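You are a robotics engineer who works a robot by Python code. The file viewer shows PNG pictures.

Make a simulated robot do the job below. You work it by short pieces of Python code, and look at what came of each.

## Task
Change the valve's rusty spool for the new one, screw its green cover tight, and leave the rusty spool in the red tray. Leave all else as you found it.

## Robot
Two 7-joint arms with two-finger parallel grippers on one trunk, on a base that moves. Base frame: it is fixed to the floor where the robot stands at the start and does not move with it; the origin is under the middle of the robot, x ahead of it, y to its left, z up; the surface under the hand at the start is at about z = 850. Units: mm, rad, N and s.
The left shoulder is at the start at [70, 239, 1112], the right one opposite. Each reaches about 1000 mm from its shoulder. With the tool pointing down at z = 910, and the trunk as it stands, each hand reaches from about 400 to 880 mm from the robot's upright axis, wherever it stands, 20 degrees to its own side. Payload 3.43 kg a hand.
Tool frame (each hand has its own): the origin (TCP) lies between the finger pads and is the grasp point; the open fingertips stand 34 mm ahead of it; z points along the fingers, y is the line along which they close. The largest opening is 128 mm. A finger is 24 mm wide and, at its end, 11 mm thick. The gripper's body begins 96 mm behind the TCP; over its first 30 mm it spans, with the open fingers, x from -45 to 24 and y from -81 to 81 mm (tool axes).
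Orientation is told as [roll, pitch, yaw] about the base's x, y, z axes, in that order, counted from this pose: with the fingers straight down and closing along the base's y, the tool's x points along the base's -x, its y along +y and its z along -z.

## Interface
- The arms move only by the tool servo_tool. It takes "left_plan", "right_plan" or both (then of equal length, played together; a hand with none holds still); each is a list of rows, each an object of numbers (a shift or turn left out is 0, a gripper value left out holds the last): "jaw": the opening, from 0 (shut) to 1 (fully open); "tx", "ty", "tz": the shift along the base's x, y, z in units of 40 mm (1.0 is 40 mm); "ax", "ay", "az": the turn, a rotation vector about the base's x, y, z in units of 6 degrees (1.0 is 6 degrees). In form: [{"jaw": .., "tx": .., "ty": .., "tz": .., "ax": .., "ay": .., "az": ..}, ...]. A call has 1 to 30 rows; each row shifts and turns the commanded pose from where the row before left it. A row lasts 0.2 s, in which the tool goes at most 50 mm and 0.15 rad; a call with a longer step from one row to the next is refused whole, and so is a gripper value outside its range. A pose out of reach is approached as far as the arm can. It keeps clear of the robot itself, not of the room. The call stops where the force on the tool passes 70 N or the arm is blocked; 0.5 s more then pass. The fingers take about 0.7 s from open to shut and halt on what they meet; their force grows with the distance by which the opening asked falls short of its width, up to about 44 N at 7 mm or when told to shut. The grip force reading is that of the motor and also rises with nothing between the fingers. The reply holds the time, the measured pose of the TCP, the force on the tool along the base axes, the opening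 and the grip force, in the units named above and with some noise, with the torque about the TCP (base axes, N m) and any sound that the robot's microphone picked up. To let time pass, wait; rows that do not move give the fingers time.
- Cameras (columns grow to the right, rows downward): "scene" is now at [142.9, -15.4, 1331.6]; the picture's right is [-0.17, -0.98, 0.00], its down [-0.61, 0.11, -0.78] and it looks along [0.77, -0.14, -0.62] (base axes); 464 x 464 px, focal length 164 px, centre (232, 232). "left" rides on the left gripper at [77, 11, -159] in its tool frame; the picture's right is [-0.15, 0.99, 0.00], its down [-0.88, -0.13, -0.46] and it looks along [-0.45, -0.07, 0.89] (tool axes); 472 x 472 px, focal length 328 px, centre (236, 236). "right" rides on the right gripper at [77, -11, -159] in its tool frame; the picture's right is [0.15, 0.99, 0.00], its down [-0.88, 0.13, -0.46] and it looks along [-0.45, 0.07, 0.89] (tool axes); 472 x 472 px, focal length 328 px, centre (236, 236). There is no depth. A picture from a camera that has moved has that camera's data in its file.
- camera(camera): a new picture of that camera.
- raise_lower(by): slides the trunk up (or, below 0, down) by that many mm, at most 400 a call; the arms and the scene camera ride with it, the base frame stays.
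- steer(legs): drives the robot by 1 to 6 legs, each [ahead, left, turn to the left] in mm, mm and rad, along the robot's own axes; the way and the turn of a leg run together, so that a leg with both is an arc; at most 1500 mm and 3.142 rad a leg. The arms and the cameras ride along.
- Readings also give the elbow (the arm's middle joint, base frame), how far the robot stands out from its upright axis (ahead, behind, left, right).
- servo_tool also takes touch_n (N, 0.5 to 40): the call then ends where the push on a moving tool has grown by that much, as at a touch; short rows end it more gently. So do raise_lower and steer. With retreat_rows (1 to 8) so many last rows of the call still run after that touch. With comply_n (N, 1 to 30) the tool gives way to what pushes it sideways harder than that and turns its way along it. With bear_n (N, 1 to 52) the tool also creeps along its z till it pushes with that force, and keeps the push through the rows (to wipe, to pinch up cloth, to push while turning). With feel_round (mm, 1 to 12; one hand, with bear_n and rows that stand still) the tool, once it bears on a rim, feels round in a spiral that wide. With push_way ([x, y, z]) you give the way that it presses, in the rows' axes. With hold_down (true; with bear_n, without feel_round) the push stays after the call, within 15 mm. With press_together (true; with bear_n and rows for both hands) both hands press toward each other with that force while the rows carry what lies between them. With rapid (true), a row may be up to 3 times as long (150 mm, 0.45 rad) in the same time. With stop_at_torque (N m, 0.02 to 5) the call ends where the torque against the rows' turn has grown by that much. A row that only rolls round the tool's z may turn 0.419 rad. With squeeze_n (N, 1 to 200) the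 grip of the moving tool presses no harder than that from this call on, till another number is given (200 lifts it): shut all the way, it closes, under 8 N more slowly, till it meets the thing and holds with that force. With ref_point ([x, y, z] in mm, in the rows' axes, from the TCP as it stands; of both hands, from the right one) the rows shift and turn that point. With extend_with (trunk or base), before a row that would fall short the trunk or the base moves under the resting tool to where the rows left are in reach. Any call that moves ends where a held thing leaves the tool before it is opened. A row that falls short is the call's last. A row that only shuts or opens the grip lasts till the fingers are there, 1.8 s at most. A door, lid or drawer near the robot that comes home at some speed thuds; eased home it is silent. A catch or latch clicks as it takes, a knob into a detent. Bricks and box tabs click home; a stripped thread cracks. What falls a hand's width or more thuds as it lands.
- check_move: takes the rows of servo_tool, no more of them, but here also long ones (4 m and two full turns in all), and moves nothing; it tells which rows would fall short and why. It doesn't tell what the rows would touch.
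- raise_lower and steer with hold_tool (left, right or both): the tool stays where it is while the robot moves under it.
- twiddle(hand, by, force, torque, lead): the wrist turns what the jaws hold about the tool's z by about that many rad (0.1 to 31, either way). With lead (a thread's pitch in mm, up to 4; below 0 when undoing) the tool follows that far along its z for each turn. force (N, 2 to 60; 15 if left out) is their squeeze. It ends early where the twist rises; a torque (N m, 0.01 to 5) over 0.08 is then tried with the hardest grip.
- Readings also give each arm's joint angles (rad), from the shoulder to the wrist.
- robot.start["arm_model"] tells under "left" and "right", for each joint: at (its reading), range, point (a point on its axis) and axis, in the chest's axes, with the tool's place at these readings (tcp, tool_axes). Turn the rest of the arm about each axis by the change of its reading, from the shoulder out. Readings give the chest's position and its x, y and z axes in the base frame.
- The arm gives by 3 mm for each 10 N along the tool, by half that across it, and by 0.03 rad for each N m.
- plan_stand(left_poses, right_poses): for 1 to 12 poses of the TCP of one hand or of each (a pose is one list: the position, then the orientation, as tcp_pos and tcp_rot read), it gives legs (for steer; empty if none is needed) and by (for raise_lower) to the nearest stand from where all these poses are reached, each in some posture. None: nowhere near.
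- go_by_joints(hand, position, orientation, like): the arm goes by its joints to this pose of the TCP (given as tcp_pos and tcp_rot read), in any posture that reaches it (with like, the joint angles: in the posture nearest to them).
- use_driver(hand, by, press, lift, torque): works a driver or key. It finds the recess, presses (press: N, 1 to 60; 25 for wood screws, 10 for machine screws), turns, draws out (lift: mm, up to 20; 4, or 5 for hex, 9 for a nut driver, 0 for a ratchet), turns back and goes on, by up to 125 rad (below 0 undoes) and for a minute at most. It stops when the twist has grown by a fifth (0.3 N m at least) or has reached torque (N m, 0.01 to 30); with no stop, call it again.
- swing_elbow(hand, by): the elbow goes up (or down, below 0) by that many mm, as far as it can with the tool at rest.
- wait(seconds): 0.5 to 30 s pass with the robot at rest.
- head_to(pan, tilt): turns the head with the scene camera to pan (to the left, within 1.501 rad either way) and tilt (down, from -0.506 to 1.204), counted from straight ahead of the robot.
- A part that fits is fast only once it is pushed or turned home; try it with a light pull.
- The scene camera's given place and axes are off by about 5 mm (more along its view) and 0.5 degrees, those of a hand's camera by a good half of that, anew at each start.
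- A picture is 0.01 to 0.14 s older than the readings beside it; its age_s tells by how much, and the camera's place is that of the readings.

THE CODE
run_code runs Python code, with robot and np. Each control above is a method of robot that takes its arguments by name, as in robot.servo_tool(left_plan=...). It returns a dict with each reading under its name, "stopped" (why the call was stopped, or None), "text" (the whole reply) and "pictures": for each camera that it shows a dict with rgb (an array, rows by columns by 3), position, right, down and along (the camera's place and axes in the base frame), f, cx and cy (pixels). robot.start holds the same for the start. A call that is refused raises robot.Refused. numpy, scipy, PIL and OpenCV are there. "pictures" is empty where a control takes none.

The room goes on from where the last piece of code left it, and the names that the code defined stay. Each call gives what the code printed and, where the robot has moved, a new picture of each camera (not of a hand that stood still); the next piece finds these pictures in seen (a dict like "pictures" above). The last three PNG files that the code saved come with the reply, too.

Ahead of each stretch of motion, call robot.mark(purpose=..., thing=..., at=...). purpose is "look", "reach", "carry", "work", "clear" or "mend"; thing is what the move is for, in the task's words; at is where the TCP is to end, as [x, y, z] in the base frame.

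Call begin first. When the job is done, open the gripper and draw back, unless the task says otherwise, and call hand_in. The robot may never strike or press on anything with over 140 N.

Request:
begin()

```text
The code runs in /workdir/runs/start0.
t: 0.0
left_tcp_pos: [629.8, 298.2, 1128.3]
left_tcp_rot: [0.001, 0.0, 0.002]
left_force: [-0.1, 0.6, 0.2]
left_wrist_torque: [0.01, 0.0, -0.02]
left_finger_gap: 127.9
left_grasp_force: 0.1
left_joint angles: [1.862, 0.721, -1.333, 1.473, -1.379, 2.011, -2.32]
left_elbow: [396.9, 497.1, 1215.7]
right_tcp_pos: [462.3, -241.9, 1132.0]
right_tcp_rot: [-0.001, 0.0, 0.0]
right_force: [0.2, -0.4, 0.5]
right_wrist_torque: [0.0, 0.0, -0.02]
right_finger_gap: 127.9
right_grasp_force: 0.0
right_joint angles: [1.859, 0.808, -1.162, 2.028, -1.082, 2.009, -1.77]
right_elbow: [370.5, -526.8, 1216.2]
trunk travel left (down, up): [-592.0, 348.0]
robot x, y, heading: [3.0, 3.4, -0.001]
stands out: [688.0, 299.0, 580.0, 609.0]
chest position: [5.5, -2.2, 1111.9]
chest axes: [[1.0, 0.0, -0.0041], [0.0, 1.0, 0.0], [0.0041, 0.0, 1.0]]
head pan, tilt: [-0.175, 0.668]
at 0 s; pictures: scene, right, left
```

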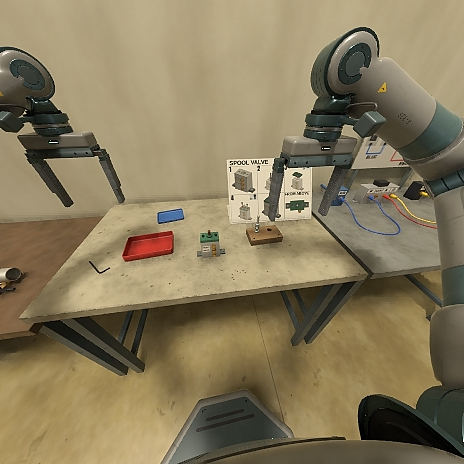

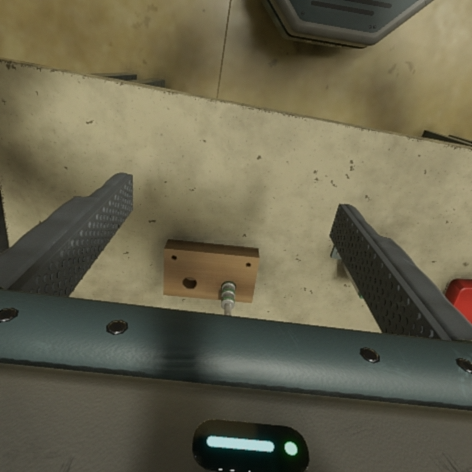

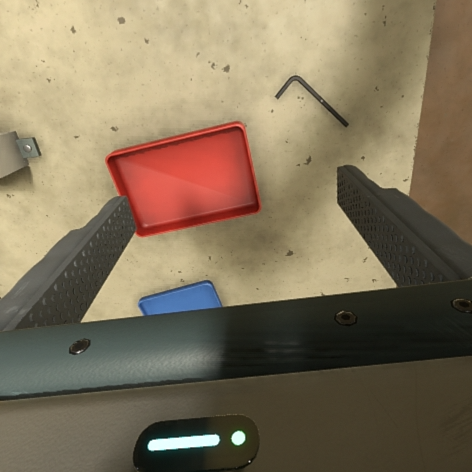

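```python
from PIL import Image
import cv2
print(robot.start.keys())
P=robot.start['pictures']
for k,v in P.items():
    print(k,{a:(b if a!='rgb' else b.shape) for a,b in v.items()})
def crop(p,x0,y0,x1,y1,s,name):
    im=Image.fromarray(p['rgb'] if isinstance(p,dict) else p).crop((x0,y0,x1,y1))
    im=im.resize((int((x1-x0)*s),int((y1-y0)*s)),Image.BICUBIC); im.save(name)
crop(P['scene'],215,145,325,255,9,'a.png')
crop(P['scene'],175,205,295,285,8,'b.png')
print(robot.start['arm_model'])
print([m for m in dir(robot) if not m.startswith('_')])
```

```text
dict_keys(['stopped', 'text', 't', 'left_tcp_pos', 'left_tcp_rot', 'left_force', 'left_wrist_torque', 'left_finger_gap', 'left_grasp_force', 'left_joint angles', 'left_elbow', 'right_tcp_pos', 'right_tcp_rot', 'right_force', 'right_wrist_torque', 'right_finger_gap', 'right_grasp_force', 'right_joint angles', 'right_elbow', 'trunk travel left (down, up)', 'robot x, y, heading', 'stands out', 'chest position', 'chest axes', 'head pan, tilt', 'pictures', 'arm_model'])
scene {'position': array([ 142.9,  -15.4, 1331.6]), 'right': array([-1.738e-01, -9.848e-01,  7.000e-04]), 'down': array([-0.6141,  0.1078, -0.7819]), 'along': array([ 0.7699, -0.1364, -0.6235]), 'f': 164.5, 'cx': 232.0, 'cy': 232.0, 'age_s': 0.051, 'rgb': (464, 464, 3)}
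right {'position': array([ 384.8, -251.5, 1291.4]), 'right': array([-0.1463,  0.9892,  0.0012]), 'down': array([0.8814, 0.1299, 0.4542]), 'along': array([ 0.4492,  0.0676, -0.8909]), 'f': 327.9, 'cx': 236.0, 'cy': 236.0, 'age_s': 0.019, 'rgb': (472, 472, 3)}
left {'position': array([ 552.9,  310.9, 1286.9]), 'right': array([ 1.452e-01,  9.894e-01, -1.000e-04]), 'down': array([ 0.8815, -0.1293,  0.4542]), 'along': array([ 0.4494, -0.0661, -0.8909]), 'f': 327.9, 'cx': 236.0, 'cy': 236.0, 'age_s': 0.056, 'rgb': (472, 472, 3)}
{'left': {'at': [1.86157, 0.72065, -1.33326, 1.47271, -1.37933, 2.01132, -2.31902], 'range': [[-1.15192, 2.96706], [-0.40143, 2.56563], [-2.56563, 2.56563], [0.03491, 2.51327], [-2.86234, 2.86234], [-2.00713, 2.00713], [-3.00197, 3.00197]], 'point': [[65.4, 163.3, 0.6], [65.4, 239.4, 0.6], [157.8, 324.2, 28.7], [391.2, 498.3, 107.6], [478.9, 450.7, 159.8], [619.2, 299.2, 258.5], [619.6, 299.2, 203.5]], 'axis': [[0.0, -1.0, 0.0], [-0.2907, 0.0, 0.9568], [-0.7189, -0.6599, -0.2184], [0.431, -0.1768, -0.8848], [-0.6131, 0.6621, -0.4309], [0.7319, 0.6814, 0.0055], [-0.0074, -0.0001, 1.0]], 'slides': [False, False, False, False, False, False, False], 'tcp': [621.0, 299.2, 22.5], 'tool_axes': [[-1.0, -0.0013, -0.0074], [-0.0013, 1.0, 0.0001], [0.0074, 0.0001, -1.0]]}, 'right': {'at': [1.85843, 0.80879, -1.16152, 2.02807, -1.08245, 2.00905, -1.76941], 'range': [[-1.15192, 2.96706], [-0.40143, 2.56563], [-2.56563, 2.56563], [0.03491, 2.51327], [-2.86234, 2.86234], [-2.00713, 2.00713], [-3.00197, 3.00197]], 'point': [[65.4, -163.3, 0.6], [65.4, -239.5, 0.6], [150.4, -332.4, 26.1], [365.7, -528.7, 104.4], [411.5, -445.2, 164.3], [451.7, -242.0, 261.7], [452.1, -242.0, 206.7]], 'axis': [[0.0, -1.0, 0.0], [0.2876, 0.0, -0.9577], [0.6612, -0.7234, 0.1986], [-0.5396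, -0.2747, 0.7958], [0.1756, 0.8877, 0.4255], [-0.9803, 0.1973, -0.007], [0.0072, 0.0, -1.0]], 'slides': [False, False, False, False, False, False, False], 'tcp': [453.4, -242.0, 25.7], 'tool_axes': [[-1.0, 0.0, -0.0072], [0.0, 1.0, 0.0], [0.0072, 0.0, -1.0]]}}
['Refused', 'start']
at 0 s; pictures: a.png, b.png
```

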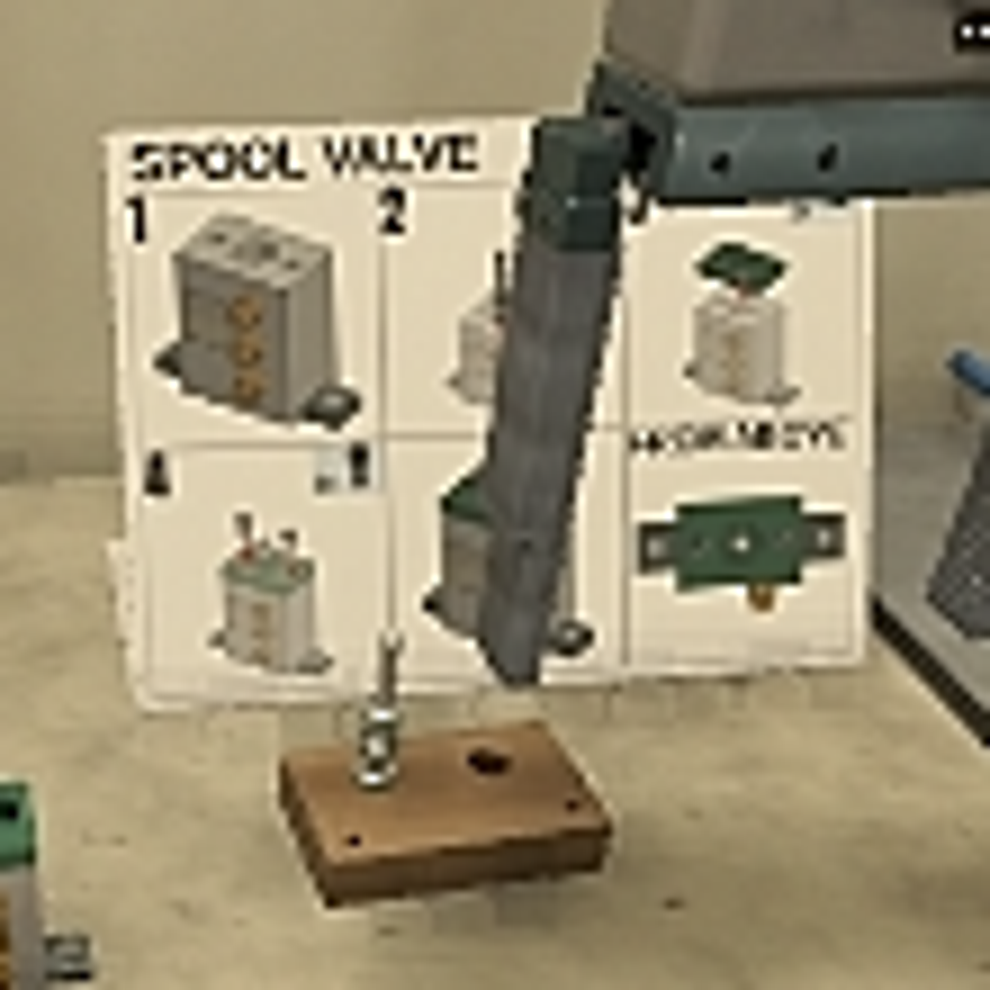

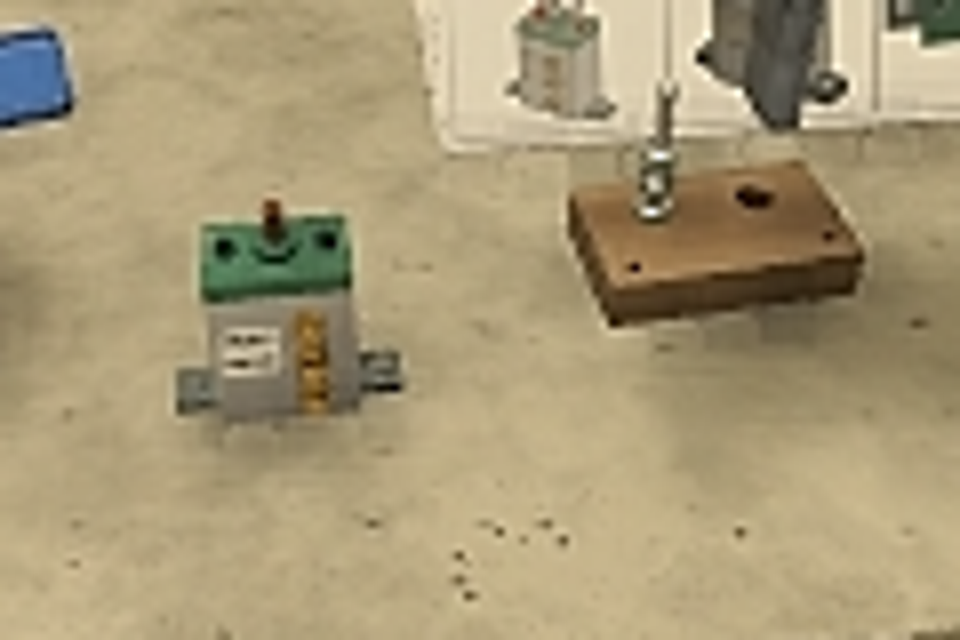

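```python
from scipy.spatial.transform import Rotation as Rot
np.set_printoptions(precision=3,suppress=True,linewidth=150)
def ray(p,u,v):
    d=np.array(p['along'])+np.array(p['right'])*(u-p['cx'])/p['f']+np.array(p['down'])*(v-p['cy'])/p['f']
    return np.array(p['position'],float),d/np.linalg.norm(d)
def atz(p,u,v,z):
    o,d=ray(p,u,v); return o+d*(z-o[2])/d[2]
def proj(p,X):
    d=np.array(X,float)-np.array(p['position']); z=d@np.array(p['along'])
    return np.stack([p['cx']+p['f']*(d@np.array(p['right']))/z,p['cy']+p['f']*(d@np.array(p['down']))/z],-1)
def tri(obs):
    A=np.zeros((3,3));b=np.zeros(3);rs=[]
    for p,u,v in obs:
        o,d=ray(p,u,v);M=np.eye(3)-np.outer(d,d);A+=M;b+=M@o;rs.append((o,M))
    X=np.linalg.solve(A,b)
    return X,[round(float(np.linalg.norm(M@(X-o))),2) for o,M in rs]
def avg(cam,n=6):
    ps=[robot.camera(camera=cam)['pictures'][cam] for i in range(n)]
    p=dict(ps[0]); p['rgb']=np.mean([q['rgb'].astype(float) for q in ps],0).round().astype(np.uint8)
    for k in ['position','right','down','along']: p[k]=np.mean([q[k] for q in ps],0)
    return p
S0=avg('scene',8);L0=avg('left',4);R0=avg('right',4)
print('valve base',atz(S0,202,258,850),atz(S0,220,256,850))
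print('left foot',tri([(S0,199.5,253.5),(L0,28,148)]))
print('key corner',tri([(S0,100,272),(L0,296,78)]),tri([(S0,89,261),(L0,347,126)]),tri([(S0,109,267),(L0,277,97)]))
print('block hole',tri([(S0,269.3,229.5),(R0,189.5,283.5)]))
print('sign',atz(S0,230.5,224,850),atz(S0,311,219,850))
crop(L0,260,60,370,140,9,'a.png');crop(R0,150,225,280,325,8,'b.png');crop(S0,70,190,250,290,6,'c.png')
```

```text
valve base [596.994  23.425 850.   ] [595.352 -47.283 850.   ]
left foot (array([605.216,  33.027, 864.707]), [3.19, 3.19])
key corner (array([574.286, 375.116, 867.616]), [3.4, 3.4]) (array([635.129, 434.387, 869.317]), [1.79, 1.79]) (array([591.063, 351.679, 869.155]), [3.23, 3.23])
block hole (array([ 677.016, -277.181,  889.195]), [0.98, 0.98])
sign [ 802.068 -124.525  850.   ] [ 773.424 -545.463  850.   ]
at 0 s; pictures: a.png, b.png, c.png
```

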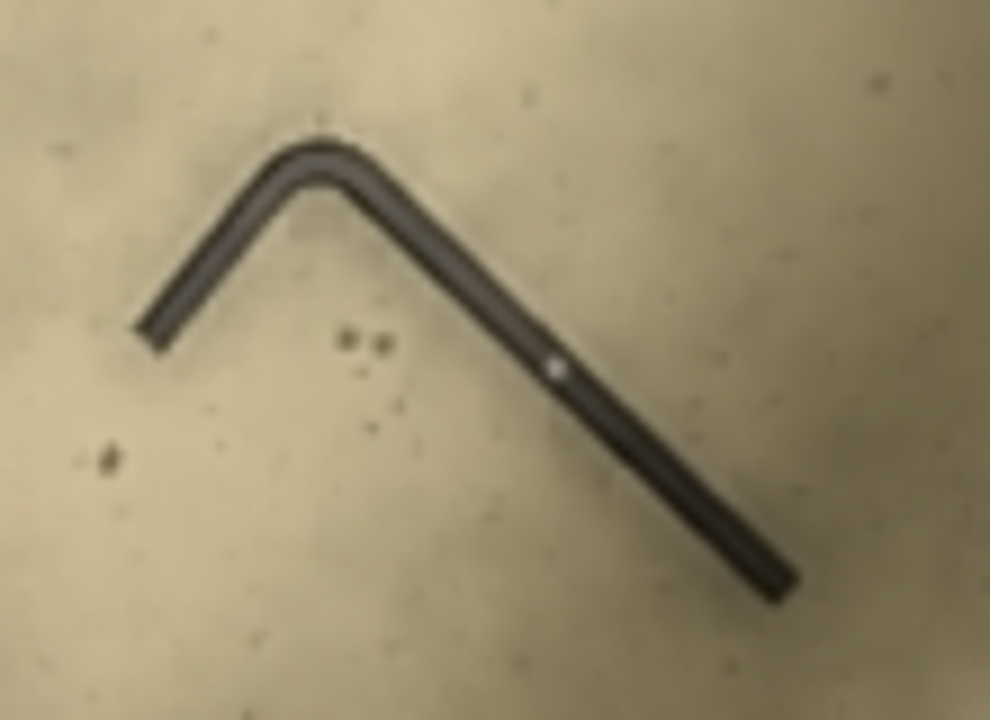

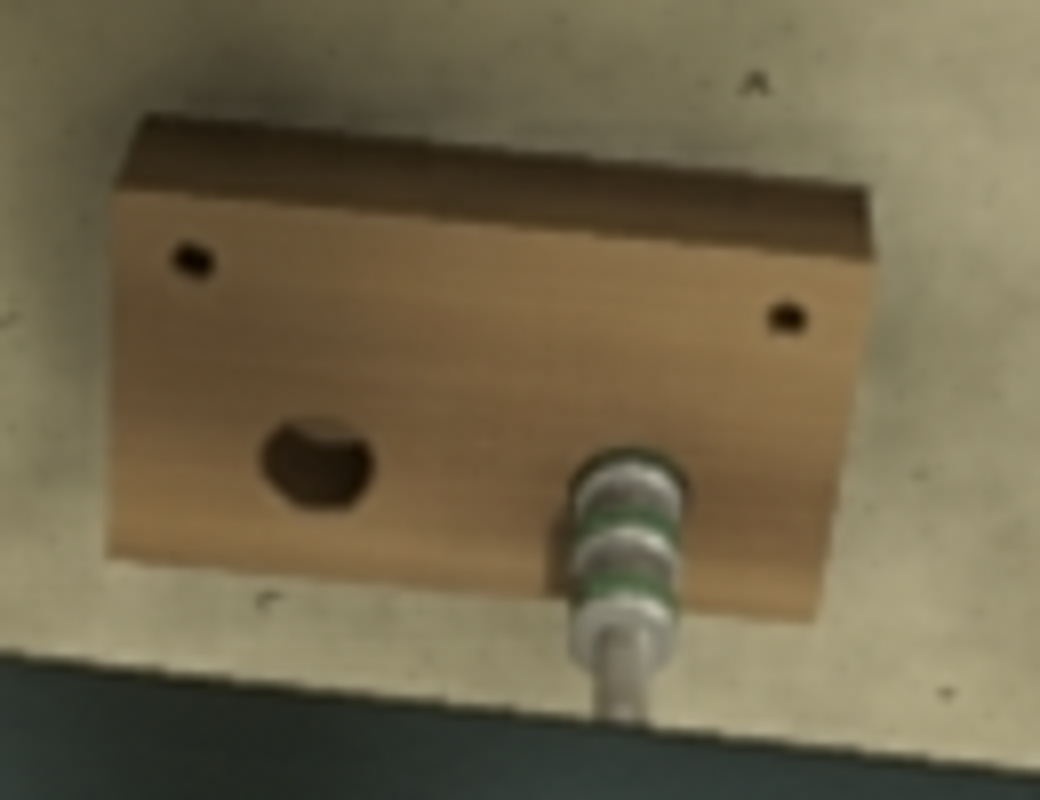

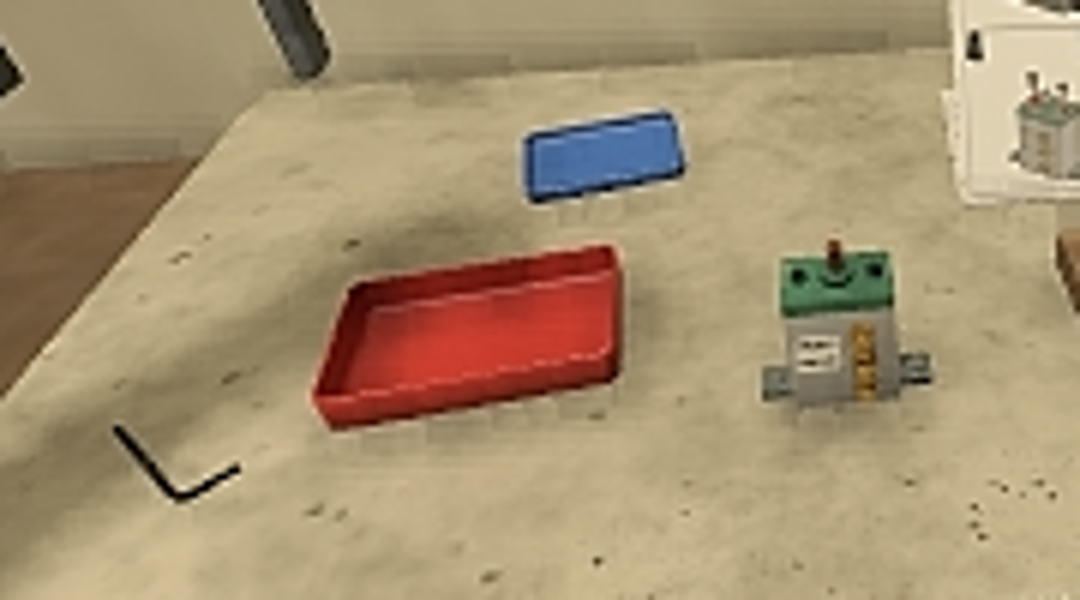

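```python
RZ=np.diag([-1.,1,-1])
def Rm(rpy): return Rot.from_euler('xyz',rpy).as_matrix()@RZ
def rpy(R): return Rot.from_matrix(R@RZ.T).as_euler('xyz')
def Ry(yaw_deg): return Rm([0,0,np.radians(yaw_deg)])
def rv(axis,deg): return Rot.from_rotvec(np.array(axis,float)/np.linalg.norm(axis)*np.radians(deg)).as_matrix()
def state(n=4):
    rs=[robot.camera(camera='scene') for i in range(n)]
    out={}
    for h in ['left','right']:
        out[h]=dict(p=np.mean([r[h+'_tcp_pos'] for r in rs],0),R=Rot.from_matrix([Rm(r[h+'_tcp_rot']) for r in rs]).mean().as_matrix(),
            F=np.mean([r[h+'_force'] for r in rs],0),T=np.mean([r[h+'_wrist_torque'] for r in rs],0),gap=np.mean([r[h+'_finger_gap'] for r in rs]),q=np.mean([r[h+'_joint angles'] for r in rs],0))
    return out
r=robot.camera(camera='scene');print(r['text'])
for i in range(4):
    r=robot.camera(camera='left');print(r.get('left_tcp_pos'),r.get('left_tcp_rot'),r['pictures']['left']['position'],r['pictures']['left']['along'])
for z in (850,855,860,865):
    c=atz(L0,260+318/9,60+135/9,z);t=atz(L0,260+787/9,60+592/9,z);s=atz(L0,260+148/9,60+343/9,z)
    print(z,c,t,s,np.linalg.norm(t-c),np.linalg.norm(s-c),np.degrees(np.arctan2(*(t-c)[1::-1])),np.degrees(np.arctan2(*(s-c)[1::-1])))
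RH=rv([1,0,0],-90)@Ry(90)
print(robot.plan_stand(left_poses=[[610,410,890,0,0,0.77],[640,-300,920,0,0,0],[640,-300,920,0,0,1.57],[677,-225,1030,0,0,0],[620,-12,1060,0,0,0],[620,-12,980,0,0,1.57],[520,90,1030,*rpy(RH)]],right_poses=[[520,60,1085,0,0,0],[620,13,1040,0,0,0],[620,-37,1040,0,0,-2]])['text'])
```

```text
taken
None None [ 552.9  310.9 1286.9] [ 0.449 -0.066 -0.891]
None None [ 552.9  310.9 1286.9] [ 0.449 -0.066 -0.891]
None None [ 552.9  310.9 1286.9] [ 0.449 -0.066 -0.891]
None None [ 552.9  310.9 1286.9] [ 0.449 -0.066 -0.891]
850 [569.708 380.094 850.   ] [637.649 442.201 850.   ] [591.917 355.445 850.   ] 92.04994496250892 33.17806138563344 42.43152033322783 -47.97969427600223
855 [569.516 379.302 855.   ] [636.679 440.698 855.   ] [591.471 354.936 855.   ] 90.99650086817952 32.79836281175351 42.431520333227766 -47.97969427600221
860 [569.323 378.51  860.   ] [635.709 439.195 860.   ] [591.024 354.426 860.   ] 89.94305677385012 32.41866423787355 42.43152033322779 -47.979694276002135
865 [569.131 377.718 865.   ] [634.739 437.693 865.   ] [590.578 353.916 865.   ] 88.88961267952052 32.0389656639935 42.43152033322781 -47.979694276002206
solution.py:74: UserWarning: Gimbal lock detected. Setting third angle to zero since it is not possible to uniquely determine all angles.
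legs: [[150.0, -150.0, 0.0]]
by: 100.0
at 0 s; pictures: scene
```

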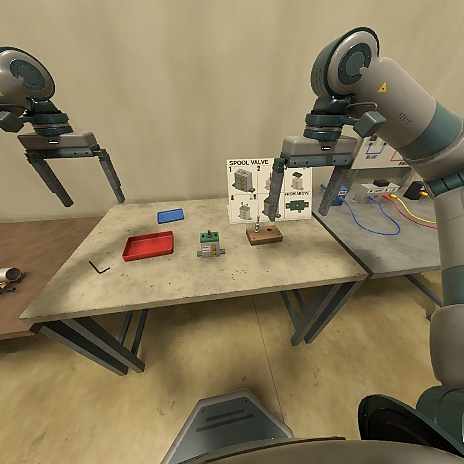

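```python
import warnings; warnings.filterwarnings('ignore')
def ps(l=None,r=None):
    kw={}
    if l: kw['left_poses']=[list(map(float,x)) for x in l]
    if r: kw['right_poses']=[list(map(float,x)) for x in r]
    return robot.plan_stand(**kw)['text'].replace('\n',' ')
for uv in [(174,257.5),(248.5,264.8),(189.8,283),(228.5,287)]: print(atz(R0,*uv,882))
for x in [[610,410,890,0,0,0.77],[640,-300,920,0,0,0],[640,-300,920,0,0,1.57],[640,-200,920,0,0,1.57],[677,-225,1030,0,0,0],[620,-12,1060,0,0,0],[620,-12,980,0,0,1.57],[520,90,1030,*rpy(RH)]]:
    print('L',x,ps(l=[x]))
for x in [[520,60,1085,0,0,0],[620,13,1040,0,0,0],[620,-37,1040,0,0,-2],[610,410,890,0,0,0.77],[640,200,930,0,0,0],[640,150,930,0,0,0],[640,180,930,0.8,0,0]]:
    print('R',x,ps(r=[x]))
for uv in [(107,155),(243,123),(260,210),(139,236)]: print('tray',atz(L0,*uv,880))
```

```text
[ 638.923 -304.222  882.   ]
[ 635.473 -195.346  882.   ]
[ 680.289 -277.847  882.   ]
[ 679.084 -218.97   882.   ]
L [610, 410, 890, 0, 0, 0.77] legs: [] by: 0.0
L [640, -300, 920, 0, 0, 0] legs: [[75.0, -225.0, 0.0]] by: 0.0
L [640, -300, 920, 0, 0, 1.57] legs: [[75.0, -225.0, 0.0]] by: 0.0
L [640, -200, 920, 0, 0, 1.57] legs: [[75.0, -75.0, 0.0]] by: 0.0
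L [677, -225, 1030, 0, 0, 0] legs: [[150.0, -150.0, 0.0]] by: 0.0
L [620, -12, 1060, 0, 0, 0] legs: [] by: 100.0
L [620, -12, 980, 0, 0, 1.57] legs: [] by: 0.0
L [520, 90, 1030, np.float64(-1.5707963267948966), np.float64(1.5707963267948966), np.float64(0.0)] legs: [] by: 0.0
R [520, 60, 1085, 0, 0, 0] legs: [] by: 0.0
R [620, 13, 1040, 0, 0, 0] legs: [] by: 100.0
R [620, -37, 1040, 0, 0, -2] legs: [] by: 0.0
R [610, 410, 890, 0, 0, 0.77] legs: [[150.0, 225.0, 0.0]] by: 0.0
R [640, 200, 930, 0, 0, 0] legs: [[75.0, 75.0, 0.0]] by: 0.0
R [640, 150, 930, 0, 0, 0] legs: [[75.0, 75.0, 0.0]] by: 0.0
R [640, 180, 930, 0.8, 0, 0] legs: [] by: 0.0
tray [623.697 139.143 880.   ]
tray [610.674 310.737 880.   ]
tray [724.16  318.174 880.   ]
tray [738.542 147.026 880.   ]
at 0 s; pictures: scene
```

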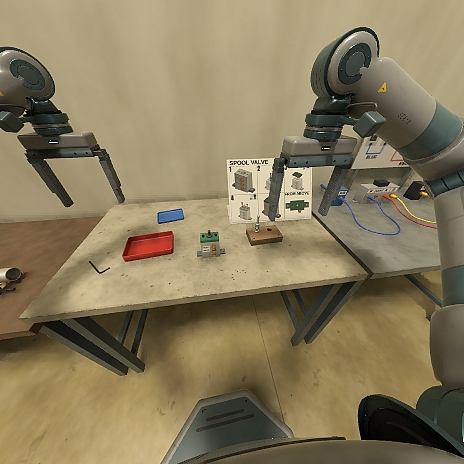

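```python
from scipy.optimize import least_squares
AM=robot.start['arm_model']
def fk(h,q,pts=False):
    m=AM[h];R=np.eye(3);t=np.zeros(3);P=[]
    for i in range(7):
        a=np.array(m['axis'][i]);p=np.array(m['point'][i]);P.append(R@p+t)
        Ri=Rot.from_rotvec(a/np.linalg.norm(a)*(q[i]-m['at'][i])).as_matrix()
        t=t+R@(p-Ri@p);R=R@Ri
    out=(R@np.array(m['tcp'])+t,R@np.array(m['tool_axes']).T)
    return out+(P,) if pts else out
def ik(h,p,R,chest,q0=None):
    m=AM[h];lo,hi=np.array(m['range']).T;mid=(lo+hi)/2;hr=(hi-lo)/2
    def f(q):
        a,B=fk(h,q)
        return np.r_[(a+chest-p),200*Rot.from_matrix(B@R.T).as_rotvec(),1.0*((q-mid)/hr)**5]
    s=least_squares(f,np.clip(m['at'] if q0 is None else q0,lo+.02,hi-.02),bounds=(lo,hi),max_nfev=150)
    return s.x,np.linalg.norm(f(s.x)[:6]),np.min(np.minimum(s.x-lo,hi-s.x))
tests=[('left',[620,425,890],Ry(42)),('left',[640,-304,930],Ry(90)),('left',[679,-219,1040],Ry(0)),('left',[620,-12,1070],Ry(0)),('left',[620,-12,970],Ry(90)),('right',[620,13,1040],Ry(-90)),('right',[560,0,1100],Ry(0)),('left',[560,30,1045],RH)]
for ch in [(150,-150,1212),(150,-150,1262),(150,-150,1312),(170,-140,1262)]:
    print(ch)
    for h,p,R in tests:
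        q,e,mg=ik(h,np.array(p),R,np.array(ch));print('  ',h,p,q.round(2),round(e,1),round(mg,2))
print('edge',atz(S0,200,296,858),atz(R0,236,100,858),'base front',atz(R0,330,45,150),atz(S0,222,395,150),tri([(R0,368,46),(S0,198,400)]))
print('legs',atz(S0,135,372,0),atz(S0,303,343,0))
```

```text
(150, -150, 1212)
   left [620, 425, 890] [ 1.28  1.44 -1.48  1.8  -1.65  1.39 -2.05] 0.0 0.62
   left [640, -304, 930] [ 1.6  -0.07 -1.74  1.61 -1.54  1.4   0.1 ] 0.0 0.34
   left [679, -219, 1040] [ 1.86  0.12 -1.77  1.69 -1.3   1.38 -1.63] 0.0 0.53
   left [620, -12, 1070] [ 1.97  0.63 -1.79  2.16 -1.29  1.42 -1.68] 0.0 0.36
   left [620, -12, 970] [ 1.73  0.64 -1.79  2.19 -1.54  1.39 -0.04] 0.0 0.33
   right [620, 13, 1040] [ 1.85 -0.08 -1.71  1.64 -1.3   1.39  0.11] 0.0 0.32
   right [560, 0, 1100] [ 2.01 -0.06 -1.67  1.79 -1.15  1.36 -1.36] 0.0 0.34
   left [560, 30, 1045] [ 0.29  1.16 -0.54  2.17 -0.49  0.81 -1.51] 0.0 0.34
(150, -150, 1262)
   left [620, 425, 890] [ 1.12  1.41 -1.44  1.76 -1.7   1.29 -2.05] 0.0 0.72
   left [640, -304, 930] [ 1.49 -0.07 -1.75  1.59 -1.65  1.4   0.1 ] 0.0 0.33
   left [679, -219, 1040] [ 1.76  0.13 -1.77  1.71 -1.4   1.37 -1.6 ] 0.0 0.53
   left [620, -12, 1070] [ 1.85  0.64 -1.79  2.18 -1.41  1.4  -1.63] 0.0 0.33
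   left [620, -12, 970] [ 1.6   0.63 -1.79  2.18 -1.66  1.39 -0.02] 0.0 0.34
   right [620, 13, 1040] [ 1.74 -0.09 -1.72  1.65 -1.41  1.39  0.14] 0.0 0.32
   right [560, 0, 1100] [ 1.9  -0.07 -1.69  1.82 -1.28  1.36 -1.3 ] 0.0 0.33
   left [560, 30, 1045] [ 0.2   1.1  -0.53  2.1  -0.54  0.86 -1.57] 0.0 0.41
(150, -150, 1312)
   left [620, 425, 890] [ 1.01  1.37 -1.42  1.7  -1.74  1.19 -2.05] 0.0 0.81
   left [640, -304, 930] [ 1.38 -0.07 -1.75  1.54 -1.75  1.4   0.07] 0.0 0.33
   left [679, -219, 1040] [ 1.65  0.12 -1.78  1.7  -1.51  1.37 -1.58] 0.0 0.53
   left [620, -12, 1070] [ 1.73  0.64 -1.79  2.19 -1.54  1.39 -1.61] 0.0 0.33
   left [620, -12, 970] [ 1.48  0.63 -1.79  2.15 -1.78  1.39 -0.03] 0.0 0.37
   right [620, 13, 1040] [ 1.62 -0.09 -1.73  1.65 -1.53  1.4   0.15] 0.0 0.31
   right [560, 0, 1100] [ 1.78 -0.08 -1.71  1.84 -1.4   1.37 -1.26] 0.0 0.33
   left [560, 30, 1045] [ 0.13  1.02 -0.51  2.01 -0.61  0.93 -1.63] 0.0 0.5
(170, -140, 1262)
   left [620, 425, 890] [ 1.07  1.45 -1.39  1.83 -1.72  1.28 -2.01] 0.0 0.68
   left [640, -304, 930] [ 1.49 -0.09 -1.75  1.62 -1.66  1.41  0.15] 0.0 0.31
   left [679, -219, 1040] [ 1.76  0.11 -1.77  1.75 -1.41  1.37 -1.54] 0.0 0.51
   left [620, -12, 1070] [ 1.86  0.61 -1.79  2.23 -1.41  1.39 -1.56] 0.0 0.28
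   left [620, -12, 970] [ 1.61  0.61 -1.8   2.23 -1.67  1.39  0.05] 0.0 0.28
   right [620, 13, 1040] [ 1.75 -0.07 -1.72  1.73 -1.42  1.38  0.2 ] 0.0 0.33
   right [560, 0, 1100] [ 1.91 -0.06 -1.68  1.9  -1.28  1.34 -1.24] 0.0 0.34
   left [560, 30, 1045] [ 0.16  1.11 -0.53  2.16 -0.55  0.82 -1.58] 0.0 0.35
edge [431.187  34.169 858.   ] [ 418.383 -245.99   858.   ] base front [279.91   20.737 150.   ] [288.214  10.19  150.   ] (array([277.625, 117.838, 217.737]), [7.51, 7.51])
legs [504.104 538.209   0.   ] [ 467.478 -580.889    0.   ]
at 0 s; pictures: none, as the robot has not moved
```

```python
ST={}
def upd(r):
    global last
    last=r
    for h in ['left','right']:
        if h+'_tcp_pos' in r:
            ST[h]=dict(p=np.array(r[h+'_tcp_pos'],float),R=Rm(r[h+'_tcp_rot']),F=np.array(r[h+'_force']),T=np.array(r[h+'_wrist_torque']),gap=r[h+'_finger_gap'],g=r[h+'_grasp_force'],q=np.array(r[h+'_joint angles']))
    return r
upd(robot.start)
def show(*hs):
    print('t',last.get('t'),'stopped:',last['stopped'],[ (k,v) for k,v in last.items() if k not in robot.start and k!='pictures'])
    for h in hs or ['left','right']:
        s=ST[h];print(' ',h,'p',s['p'],'rpy',np.degrees(rpy(s['R'])).round(2),'F',s['F'],'T',s['T'],'gap',s['gap'],'g',s['g'],'q',s['q'].round(2))
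def row(d=(0,0,0),w=(0,0,0),jaw=None):
    r=dict(tx=d[0]/40,ty=d[1]/40,tz=d[2]/40,ax=np.degrees(w[0])/6,ay=np.degrees(w[1])/6,az=np.degrees(w[2])/6)
    if jaw is not None: r['jaw']=min(1,max(0,jaw/128))
    return {k:float(v) for k,v in r.items()}
def dense(h,wps,v,w,blend):
    # wps: list of (p,R or None); polyline with rounded corners, in row-time units
    Ps=[ST[h]['p']];Rs=[ST[h]['R']]
    for p,R in wps:
        Ps.append(np.array(p,float));Rs.append(Rs[-1] if R is None else R)
    T=[0]
    for i in range(len(wps)):
        T.append(T[-1]+max(np.linalg.norm(Ps[i+1]-Ps[i])/v,np.linalg.norm(Rot.from_matrix(Rs[i+1]@Rs[i].T).as_rotvec())/w,1e-3))
    def raw(t):
        i=min(max(np.searchsorted(T,t)-1,0),len(wps)-1);a=(t-T[i])/(T[i+1]-T[i])
        return Ps[i]+a*(Ps[i+1]-Ps[i]),Rot.from_rotvec(a*Rot.from_matrix(Rs[i+1]@Rs[i].T).as_rotvec()).as_matrix()@Rs[i]
    def f(s):
        t=s*T[-1];b=min(blend/v,t,T[-1]-t)
        if len(wps)==1 or b<1e-6: return raw(t)
        q=[raw(t+b*k) for k in np.linspace(-1,1,9)]
        return np.mean([x[0] for x in q],0),Rot.from_matrix([x[1] for x in q]).mean().as_matrix()
    return f,T[-1]
def plan(left=None,right=None,ljaw=None,rjaw=None,v=42,w=0.14,blend=15,nmin=2,jspan=(0,0.8)):
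    F={h:dense(h,x,v,w,blend) for h,x in (('left',left),('right',right)) if x is not None}
    T=max(t for f,t in F.values())
    n=nmin
    while True:
        sp=np.array([min(1,(i+1)*0.4,(n-i)*0.34) for i in range(n)])
        if sp.sum()>=T: break
        n+=1
    s=np.r_[0,np.cumsum(sp)/sp.sum()];out={}
    for h,(f,t) in F.items():
        q=[f(min(x,1)) for x in s];j=ljaw if h=='left' else rjaw;rows=[]
        for i in range(n):
            jj=None
            if j is not None:
                a=np.clip(((i+1)/n-jspan[0])/(jspan[1]-jspan[0]),0,1)
                if a>0: jj=j if abs(j-ST[h]['gap'])<40 else ST[h]['gap']+a*(j-ST[h]['gap'])
                if jj is not None and abs(jj-j)<4: jj=j
            rows.append(row(q[i+1][0]-q[i][0],Rot.from_matrix(q[i+1][1]@q[i][1].T).as_rotvec(),jj))
        out[h+'_plan']=rows
    return out
def go(left=None,right=None,ljaw=None,rjaw=None,v=42,w=0.14,blend=15,nmin=2,jspan=(0,0.8),check=False,**kw):
    pl=plan(left,right,ljaw,rjaw,v,w,blend,nmin,jspan)
    if check:
        print(len(list(pl.values())[0]),'rows',robot.check_move(**pl)['text']);return
    r=upd(robot.servo_tool(**pl,**kw));show(*[k[:-5] for k in pl]);return r
def mark(purpose,thing,at): robot.mark(purpose=purpose,thing=thing,at=[float(x) for x in at])
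kd=np.array([np.cos(np.radians(42.4)),np.sin(np.radians(42.4)),0])
kg=np.array([635.9,439.5,0])-25*kd
mark('reach','hex key',[kg[0],kg[1],890])
r=go(left=[([kg[0],kg[1],935],Ry(42.4))],ljaw=36)
L1=avg('left',4);crop(L1,136,100,336,350,4,'a.png')
```

```text
t 3.1 stopped: None [("left joints allow a turn about the tool's z of", [1.047, -4.712])]
  left p [617.  421.4 935.1] rpy [-0.34  0.11 42.46] F [-0.4  0.1  0.2] T [-0.04  0.02  0.  ] gap 36.0 g 0.0 q [ 1.78  1.02 -1.7   1.63 -1.46  1.6  -1.8 ]
at 3 s; pictures: scene, left, a.png
```

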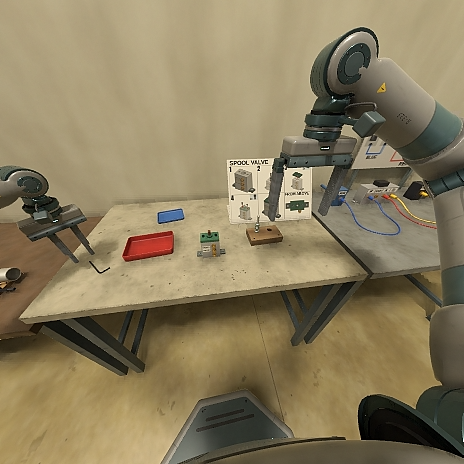

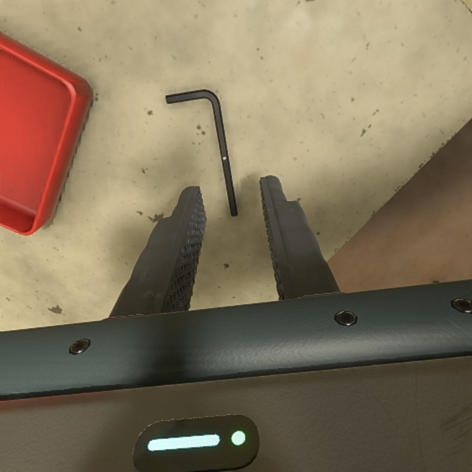

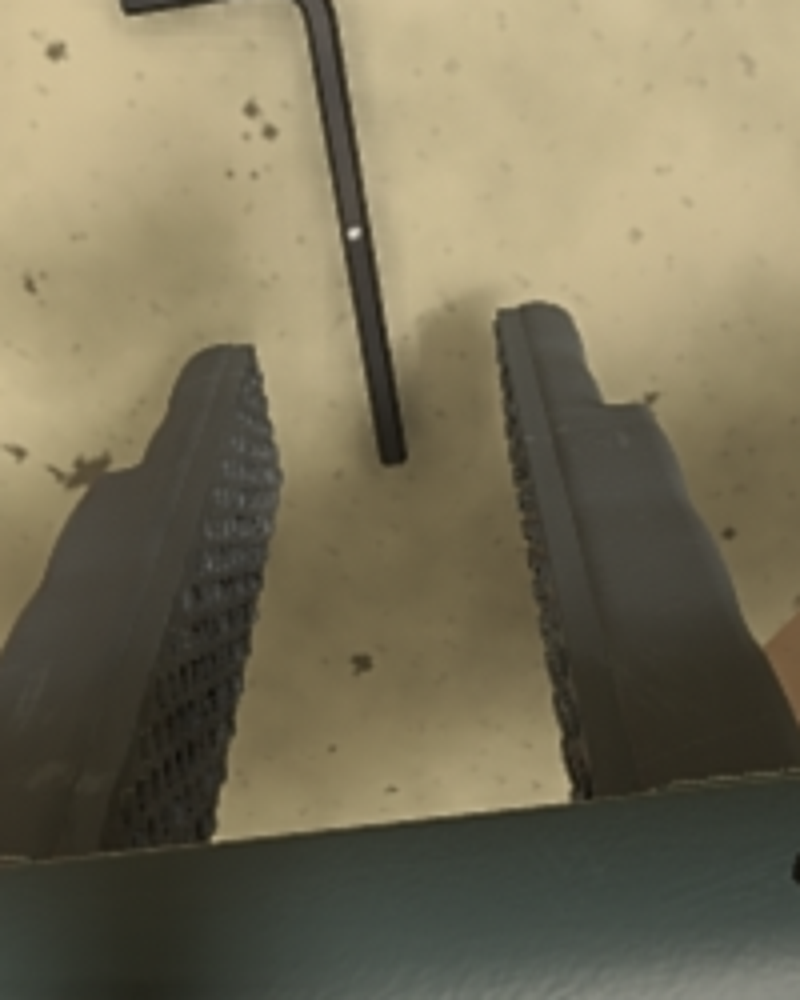

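```python
def toolpt(h,x): return ST[h]['p']+ST[h]['R']@np.array(x,float)
print(tri([(L0,260+787/9,60+592/9),(L1,136+394/4,100+464/4)]))
print(tri([(L0,260+148/9,60+343/9),(L1,166,99.5)]))
print('specks',tri([(L0,260+347/9,60+339/9),(L1,136+251/4,100+109/4)]),tri([(L0,260+383/9,60+344/9),(L1,136+270/4,100+131/4)]),tri([(L0,260+108/9,60+459/9),(L1,136+56/4,100+50/4)]))
for x in [(12,-18,34),(12,18,34),(-12,-18,34)]: print((proj(L1,toolpt('left',x))-[136,100])*4)
for z in (850,853,856): print(atz(L1,136+394/4,100+464/4,z),atz(L1,166,99.5,z),atz(L1,136+318/4,100+10/4,z))
crop(L1,150,75,290,225,7,'a.png')
```

```text
(array([632.363, 433.539, 874.709]), [1.26, 1.26])
(array([589.925, 352.961, 875.502]), [0.3, 0.3])
specks (array([593.017, 378.39 , 874.832]), [0.08, 0.08]) (array([594.123, 382.751, 875.731]), [0.01, 0.01]) (array([604.046, 347.163, 868.158]), [0.29, 0.29])
[259.649 368.524]
[490.276 336.142]
[288.033 506.694]
[640.885 438.163 850.   ] [594.786 349.888 850.   ] [577.18 379.28 850.  ]
[639.782 437.455 853.   ] [594.248 350.262 853.   ] [576.858 379.294 853.   ]
[638.679 436.747 856.   ] [593.71  350.636 856.   ] [576.535 379.308 856.   ]
at 3 s; pictures: a.png
```

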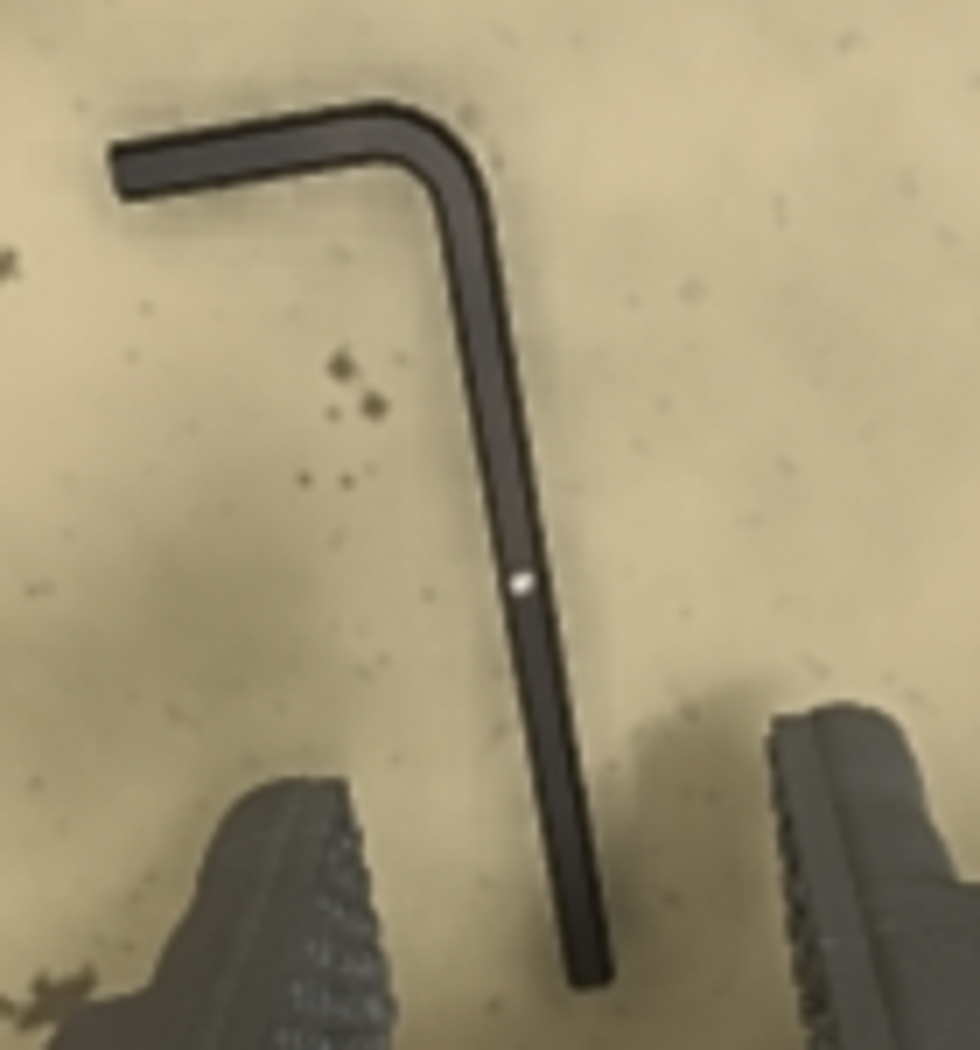

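```python
def ortho(p,x0,x1,y0,y1,z,s):
    xs=x1-(np.arange(int((x1-x0)*s))+.5)/s;ys=y1-(np.arange(int((y1-y0)*s))+.5)/s
    X,Y=np.meshgrid(xs,ys,indexing='ij');uv=proj(p,np.stack([X,Y,np.full_like(X,z)],-1))-0.5
    return cv2.remap(p['rgb'],uv[...,0].astype(np.float32),uv[...,1].astype(np.float32),cv2.INTER_CUBIC)
def hp(im,s):
    g=np.log(cv2.cvtColor(im,cv2.COLOR_RGB2GRAY).astype(np.float32)+10);return cv2.GaussianBlur(g,(0,0),0.8*s)-cv2.GaussianBlur(g,(0,0),4*s)
def tablemask(im):
    f=im.astype(float)+1;return ((f[...,0]/f[...,2]>1.17)&(f[...,0]/f[...,1]<1.16)&(f[...,0]/f[...,1]>0.98)&(f[...,1]>45)).astype(np.uint8)
def match(pa,pb,z,box=(430,900,-520,480),s=1.5,W=14,S=12,thr=0.8):
    x0,x1,y0,y1=box;A=ortho(pa,*box,z,s);B=ortho(pb,*box,z,s)
    m=cv2.morphologyEx(tablemask(A),cv2.MORPH_CLOSE,np.ones((5,5)))&cv2.morphologyEx(tablemask(B),cv2.MORPH_CLOSE,np.ones((5,5)))
    m=cv2.erode(m,np.ones((2*W+11,2*W+11)),borderValue=0);a=hp(A,s);b=hp(B,s)
    c=cv2.goodFeaturesToTrack(a,150,0.01,10,mask=m,blockSize=7);out=[]
    if c is None: return out
    for u,v in c[:,0].astype(int):
        if min(u,v)<W+S or u+W+S+1>a.shape[1] or v+W+S+1>a.shape[0]: continue
        R=cv2.matchTemplate(b[v-W-S:v+W+S+1,u-W-S:u+W+S+1],a[v-W:v+W+1,u-W:u+W+1],cv2.TM_CCOEFF_NORMED)
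        j,i=np.unravel_index(R.argmax(),R.shape)
        if R[j,i]<thr or min(i,j)==0 or max(i,j)==2*S: continue
        di=.5*(R[j,i-1]-R[j,i+1])/(R[j,i-1]-2*R[j,i]+R[j,i+1]);dj=.5*(R[j-1,i]-R[j+1,i])/(R[j-1,i]-2*R[j,i]+R[j+1,i])
        W_=lambda u,v:[x1-(v+.5)/s,y1-(u+.5)/s,z]
        out.append((proj(pa,W_(u,v)),proj(pb,W_(u+i-S+di,v+j-S+dj))))
    return out
M=match(L0,L1,860);print(len(M))
for z in range(846,880,3):
    d=np.array([atz(L0,*a,z)-atz(L1,*b,z) for a,b in M]);print(z,np.median(d,0),np.median(np.linalg.norm(d-np.median(d,0),axis=1)).round(2))
```

```text
17
846 [-3.195  4.753  0.   ] 0.66
849 [-2.626  4.395  0.   ] 0.36
852 [-2.235  3.955  0.   ] 0.47
855 [-1.942  3.456  0.   ] 0.68
858 [-1.614  2.956  0.   ] 1.08
861 [-1.326  2.457  0.   ] 1.45
864 [-0.985  1.958  0.   ] 1.85
867 [-0.641  1.458  0.   ] 2.25
870 [-0.302  0.959  0.   ] 2.65
873 [0.026 0.364 0.   ] 3.1
876 [ 0.354 -0.313  0.   ] 3.36
879 [ 0.686 -0.989  0.   ] 3.69
at 3 s; pictures: none, as the robot has not moved
```

```python
PICS={'left':[],'right':[]}
def keep(h,p,s=None):
    s=s or ST[h];p['tp']=s['p'].copy();p['tR']=s['R'].copy();PICS[h].append(p);return p
keep('left',L0,dict(p=np.array(robot.start['left_tcp_pos']),R=Rm(robot.start['left_tcp_rot'])));keep('right',R0,dict(p=np.array(robot.start['right_tcp_pos']),R=Rm(robot.start['right_tcp_rot'])));keep('left',L1)
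def snap(h,n=5): return keep(h,avg(h,n))
def dw(h,R): return Rot.from_matrix(R@ST[h]['R'].T).as_rotvec()
d=np.array([620.5,421.6,890])-ST['left']['p']
mark('reach','hex key',[620.5,421.6,885])
rows=[row(d/9,jaw=24) for i in range(9)]+[row((0,0,-1.2)) for i in range(10)]
upd(robot.servo_tool(left_plan=rows,touch_n=3));show('left')
```

```text
t 7.1 stopped: stopped in row 17 (left hand): the force on the tool changed by as much as was asked; the commanded pose now lies on the row's line, as far along as the tool got [("left joints allow a turn about the tool's z of", [1.047, -4.712]), ('stopped in row 17 (left hand)', "the force on the tool changed by as much as was asked; the commanded pose now lies on the row's line, as far along as the tool got")]
  left p [620.1 423.3 885.3] rpy [-0.17  0.06 42.4 ] F [0.8 1.3 0.4] T [ 0.06 -0.02 -0.04] gap 23.9 g 0.4 q [ 1.71  1.02 -1.75  1.63 -1.5   1.5  -1.8 ]
at 7 s; pictures: scene, left
```

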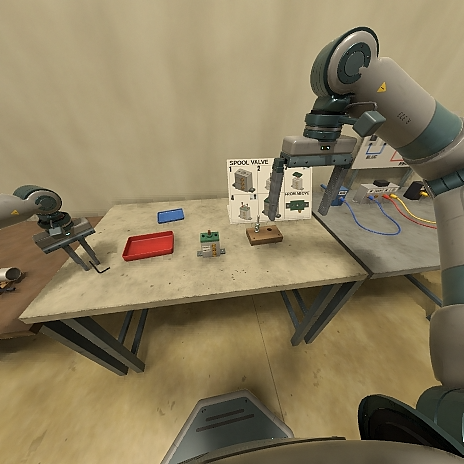

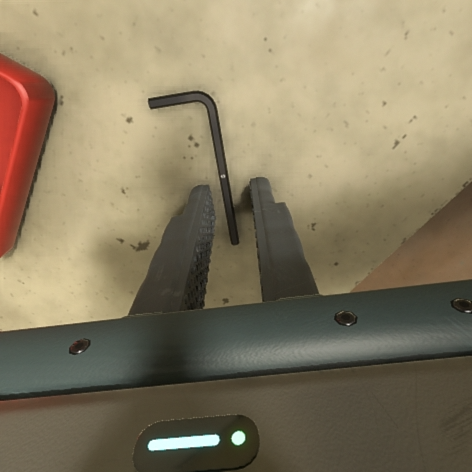

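```python
def show(*hs):
    print('t',last.get('t'),'stopped:',last['stopped'],[ (k,v) for k,v in last.items() if k not in robot.start and k!='pictures' and not k.startswith('stopped')])
    for h in hs or ['left','right']:
        s=ST[h];print(' ',h,'p',s['p'],'rpy',np.degrees(rpy(s['R'])).round(2),'F',s['F'],'T',s['T'],'gap',s['gap'],'g',s['g'],'q',s['q'].round(2))
L2=snap('left')
upd(robot.servo_tool(left_plan=[{'jaw':0}]));show('left')
KEYPICK=dict(ST['left'])
L3=snap('left');crop(L3,130,70,310,270,5,'a.png')
```

```text
t 7.7 stopped: None [('left_mean force', [-0.13, 0.42, 1.02]), ('right_mean force', [0.21, 0.33, 0.24]), ("left joints allow a turn about the tool's z of", [1.047, -4.712])]
  left p [619.7 423.  885.3] rpy [-0.17  0.06 42.4 ] F [-0.2  0.5  1.1] T [0.03 0.01 0.01] gap 4.4 g 44.2 q [ 1.71  1.02 -1.75  1.63 -1.5   1.5  -1.8 ]
at 8 s; pictures: scene, left, a.png
```

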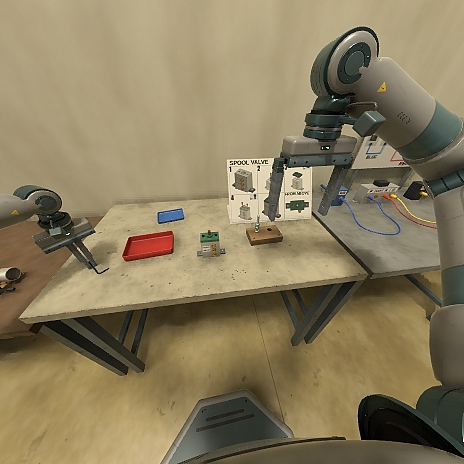

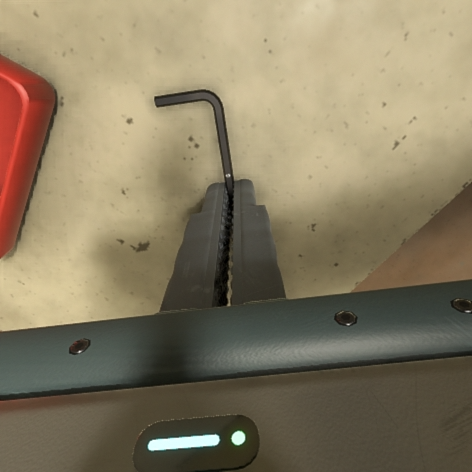

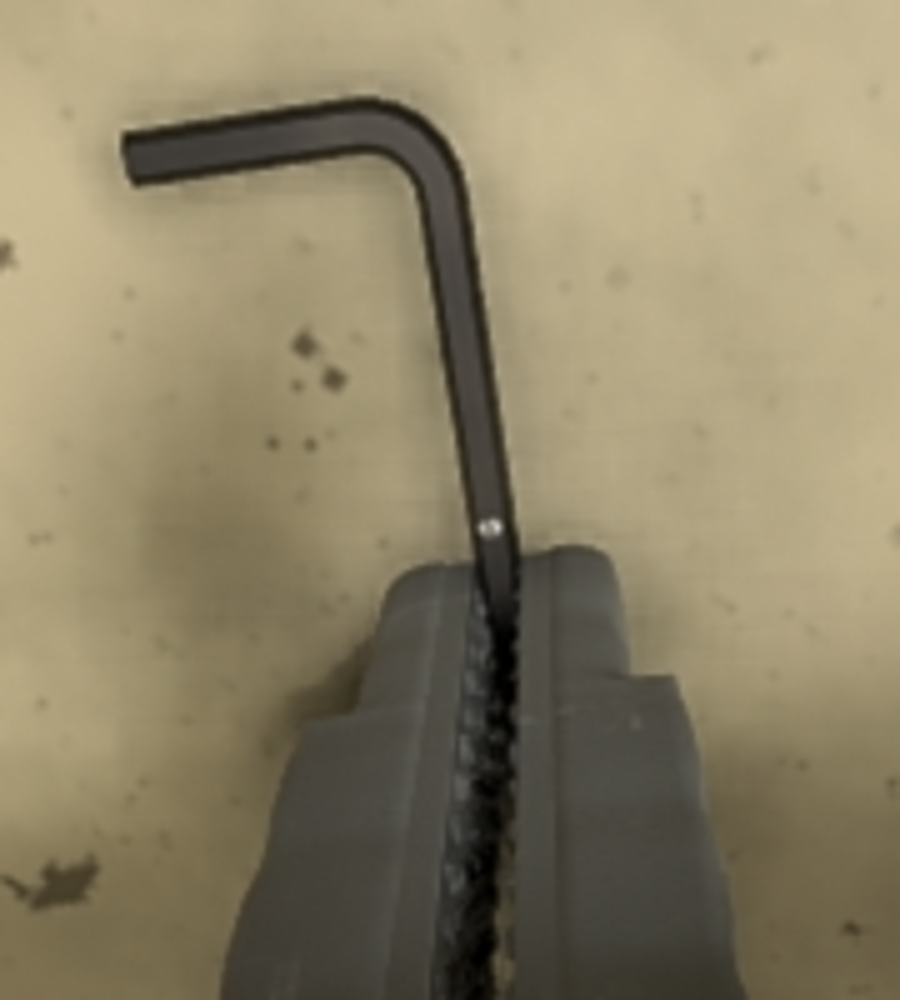

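```python
mark('carry','hex key',ST['left']['p']+[0,0,130])
upd(robot.raise_lower(by=130));show();print(last['chest position'])
L4=snap('left');R1=snap('right');S1=avg('scene',8)
crop(L4,130,70,310,270,4,'a.png');crop(S1,215,165,325,275,9,'b.png')
```

```text
t 10.1 stopped: None []
  left p [ 620.1  424.2 1014.2] rpy [-0.17  0.06 42.4 ] F [-0.3  0.5 -0.8] T [ 0.03 -0.04 -0.03] gap 4.4 g 43.6 q [ 1.72  1.02 -1.75  1.63 -1.5   1.5  -1.8 ]
  right p [ 462.7 -241.4 1261.9] rpy [-0.06  0.    0.  ] F [ 0.1 -0.4  0.8] T [-0.03  0.04  0.03] gap 127.9 g 0.0 q [ 1.86  0.81 -1.16  2.03 -1.08  2.01 -1.77]
[4.6, 0.2, 1240.8]
at 10 s; pictures: scene, right, left, a.png, b.png
```

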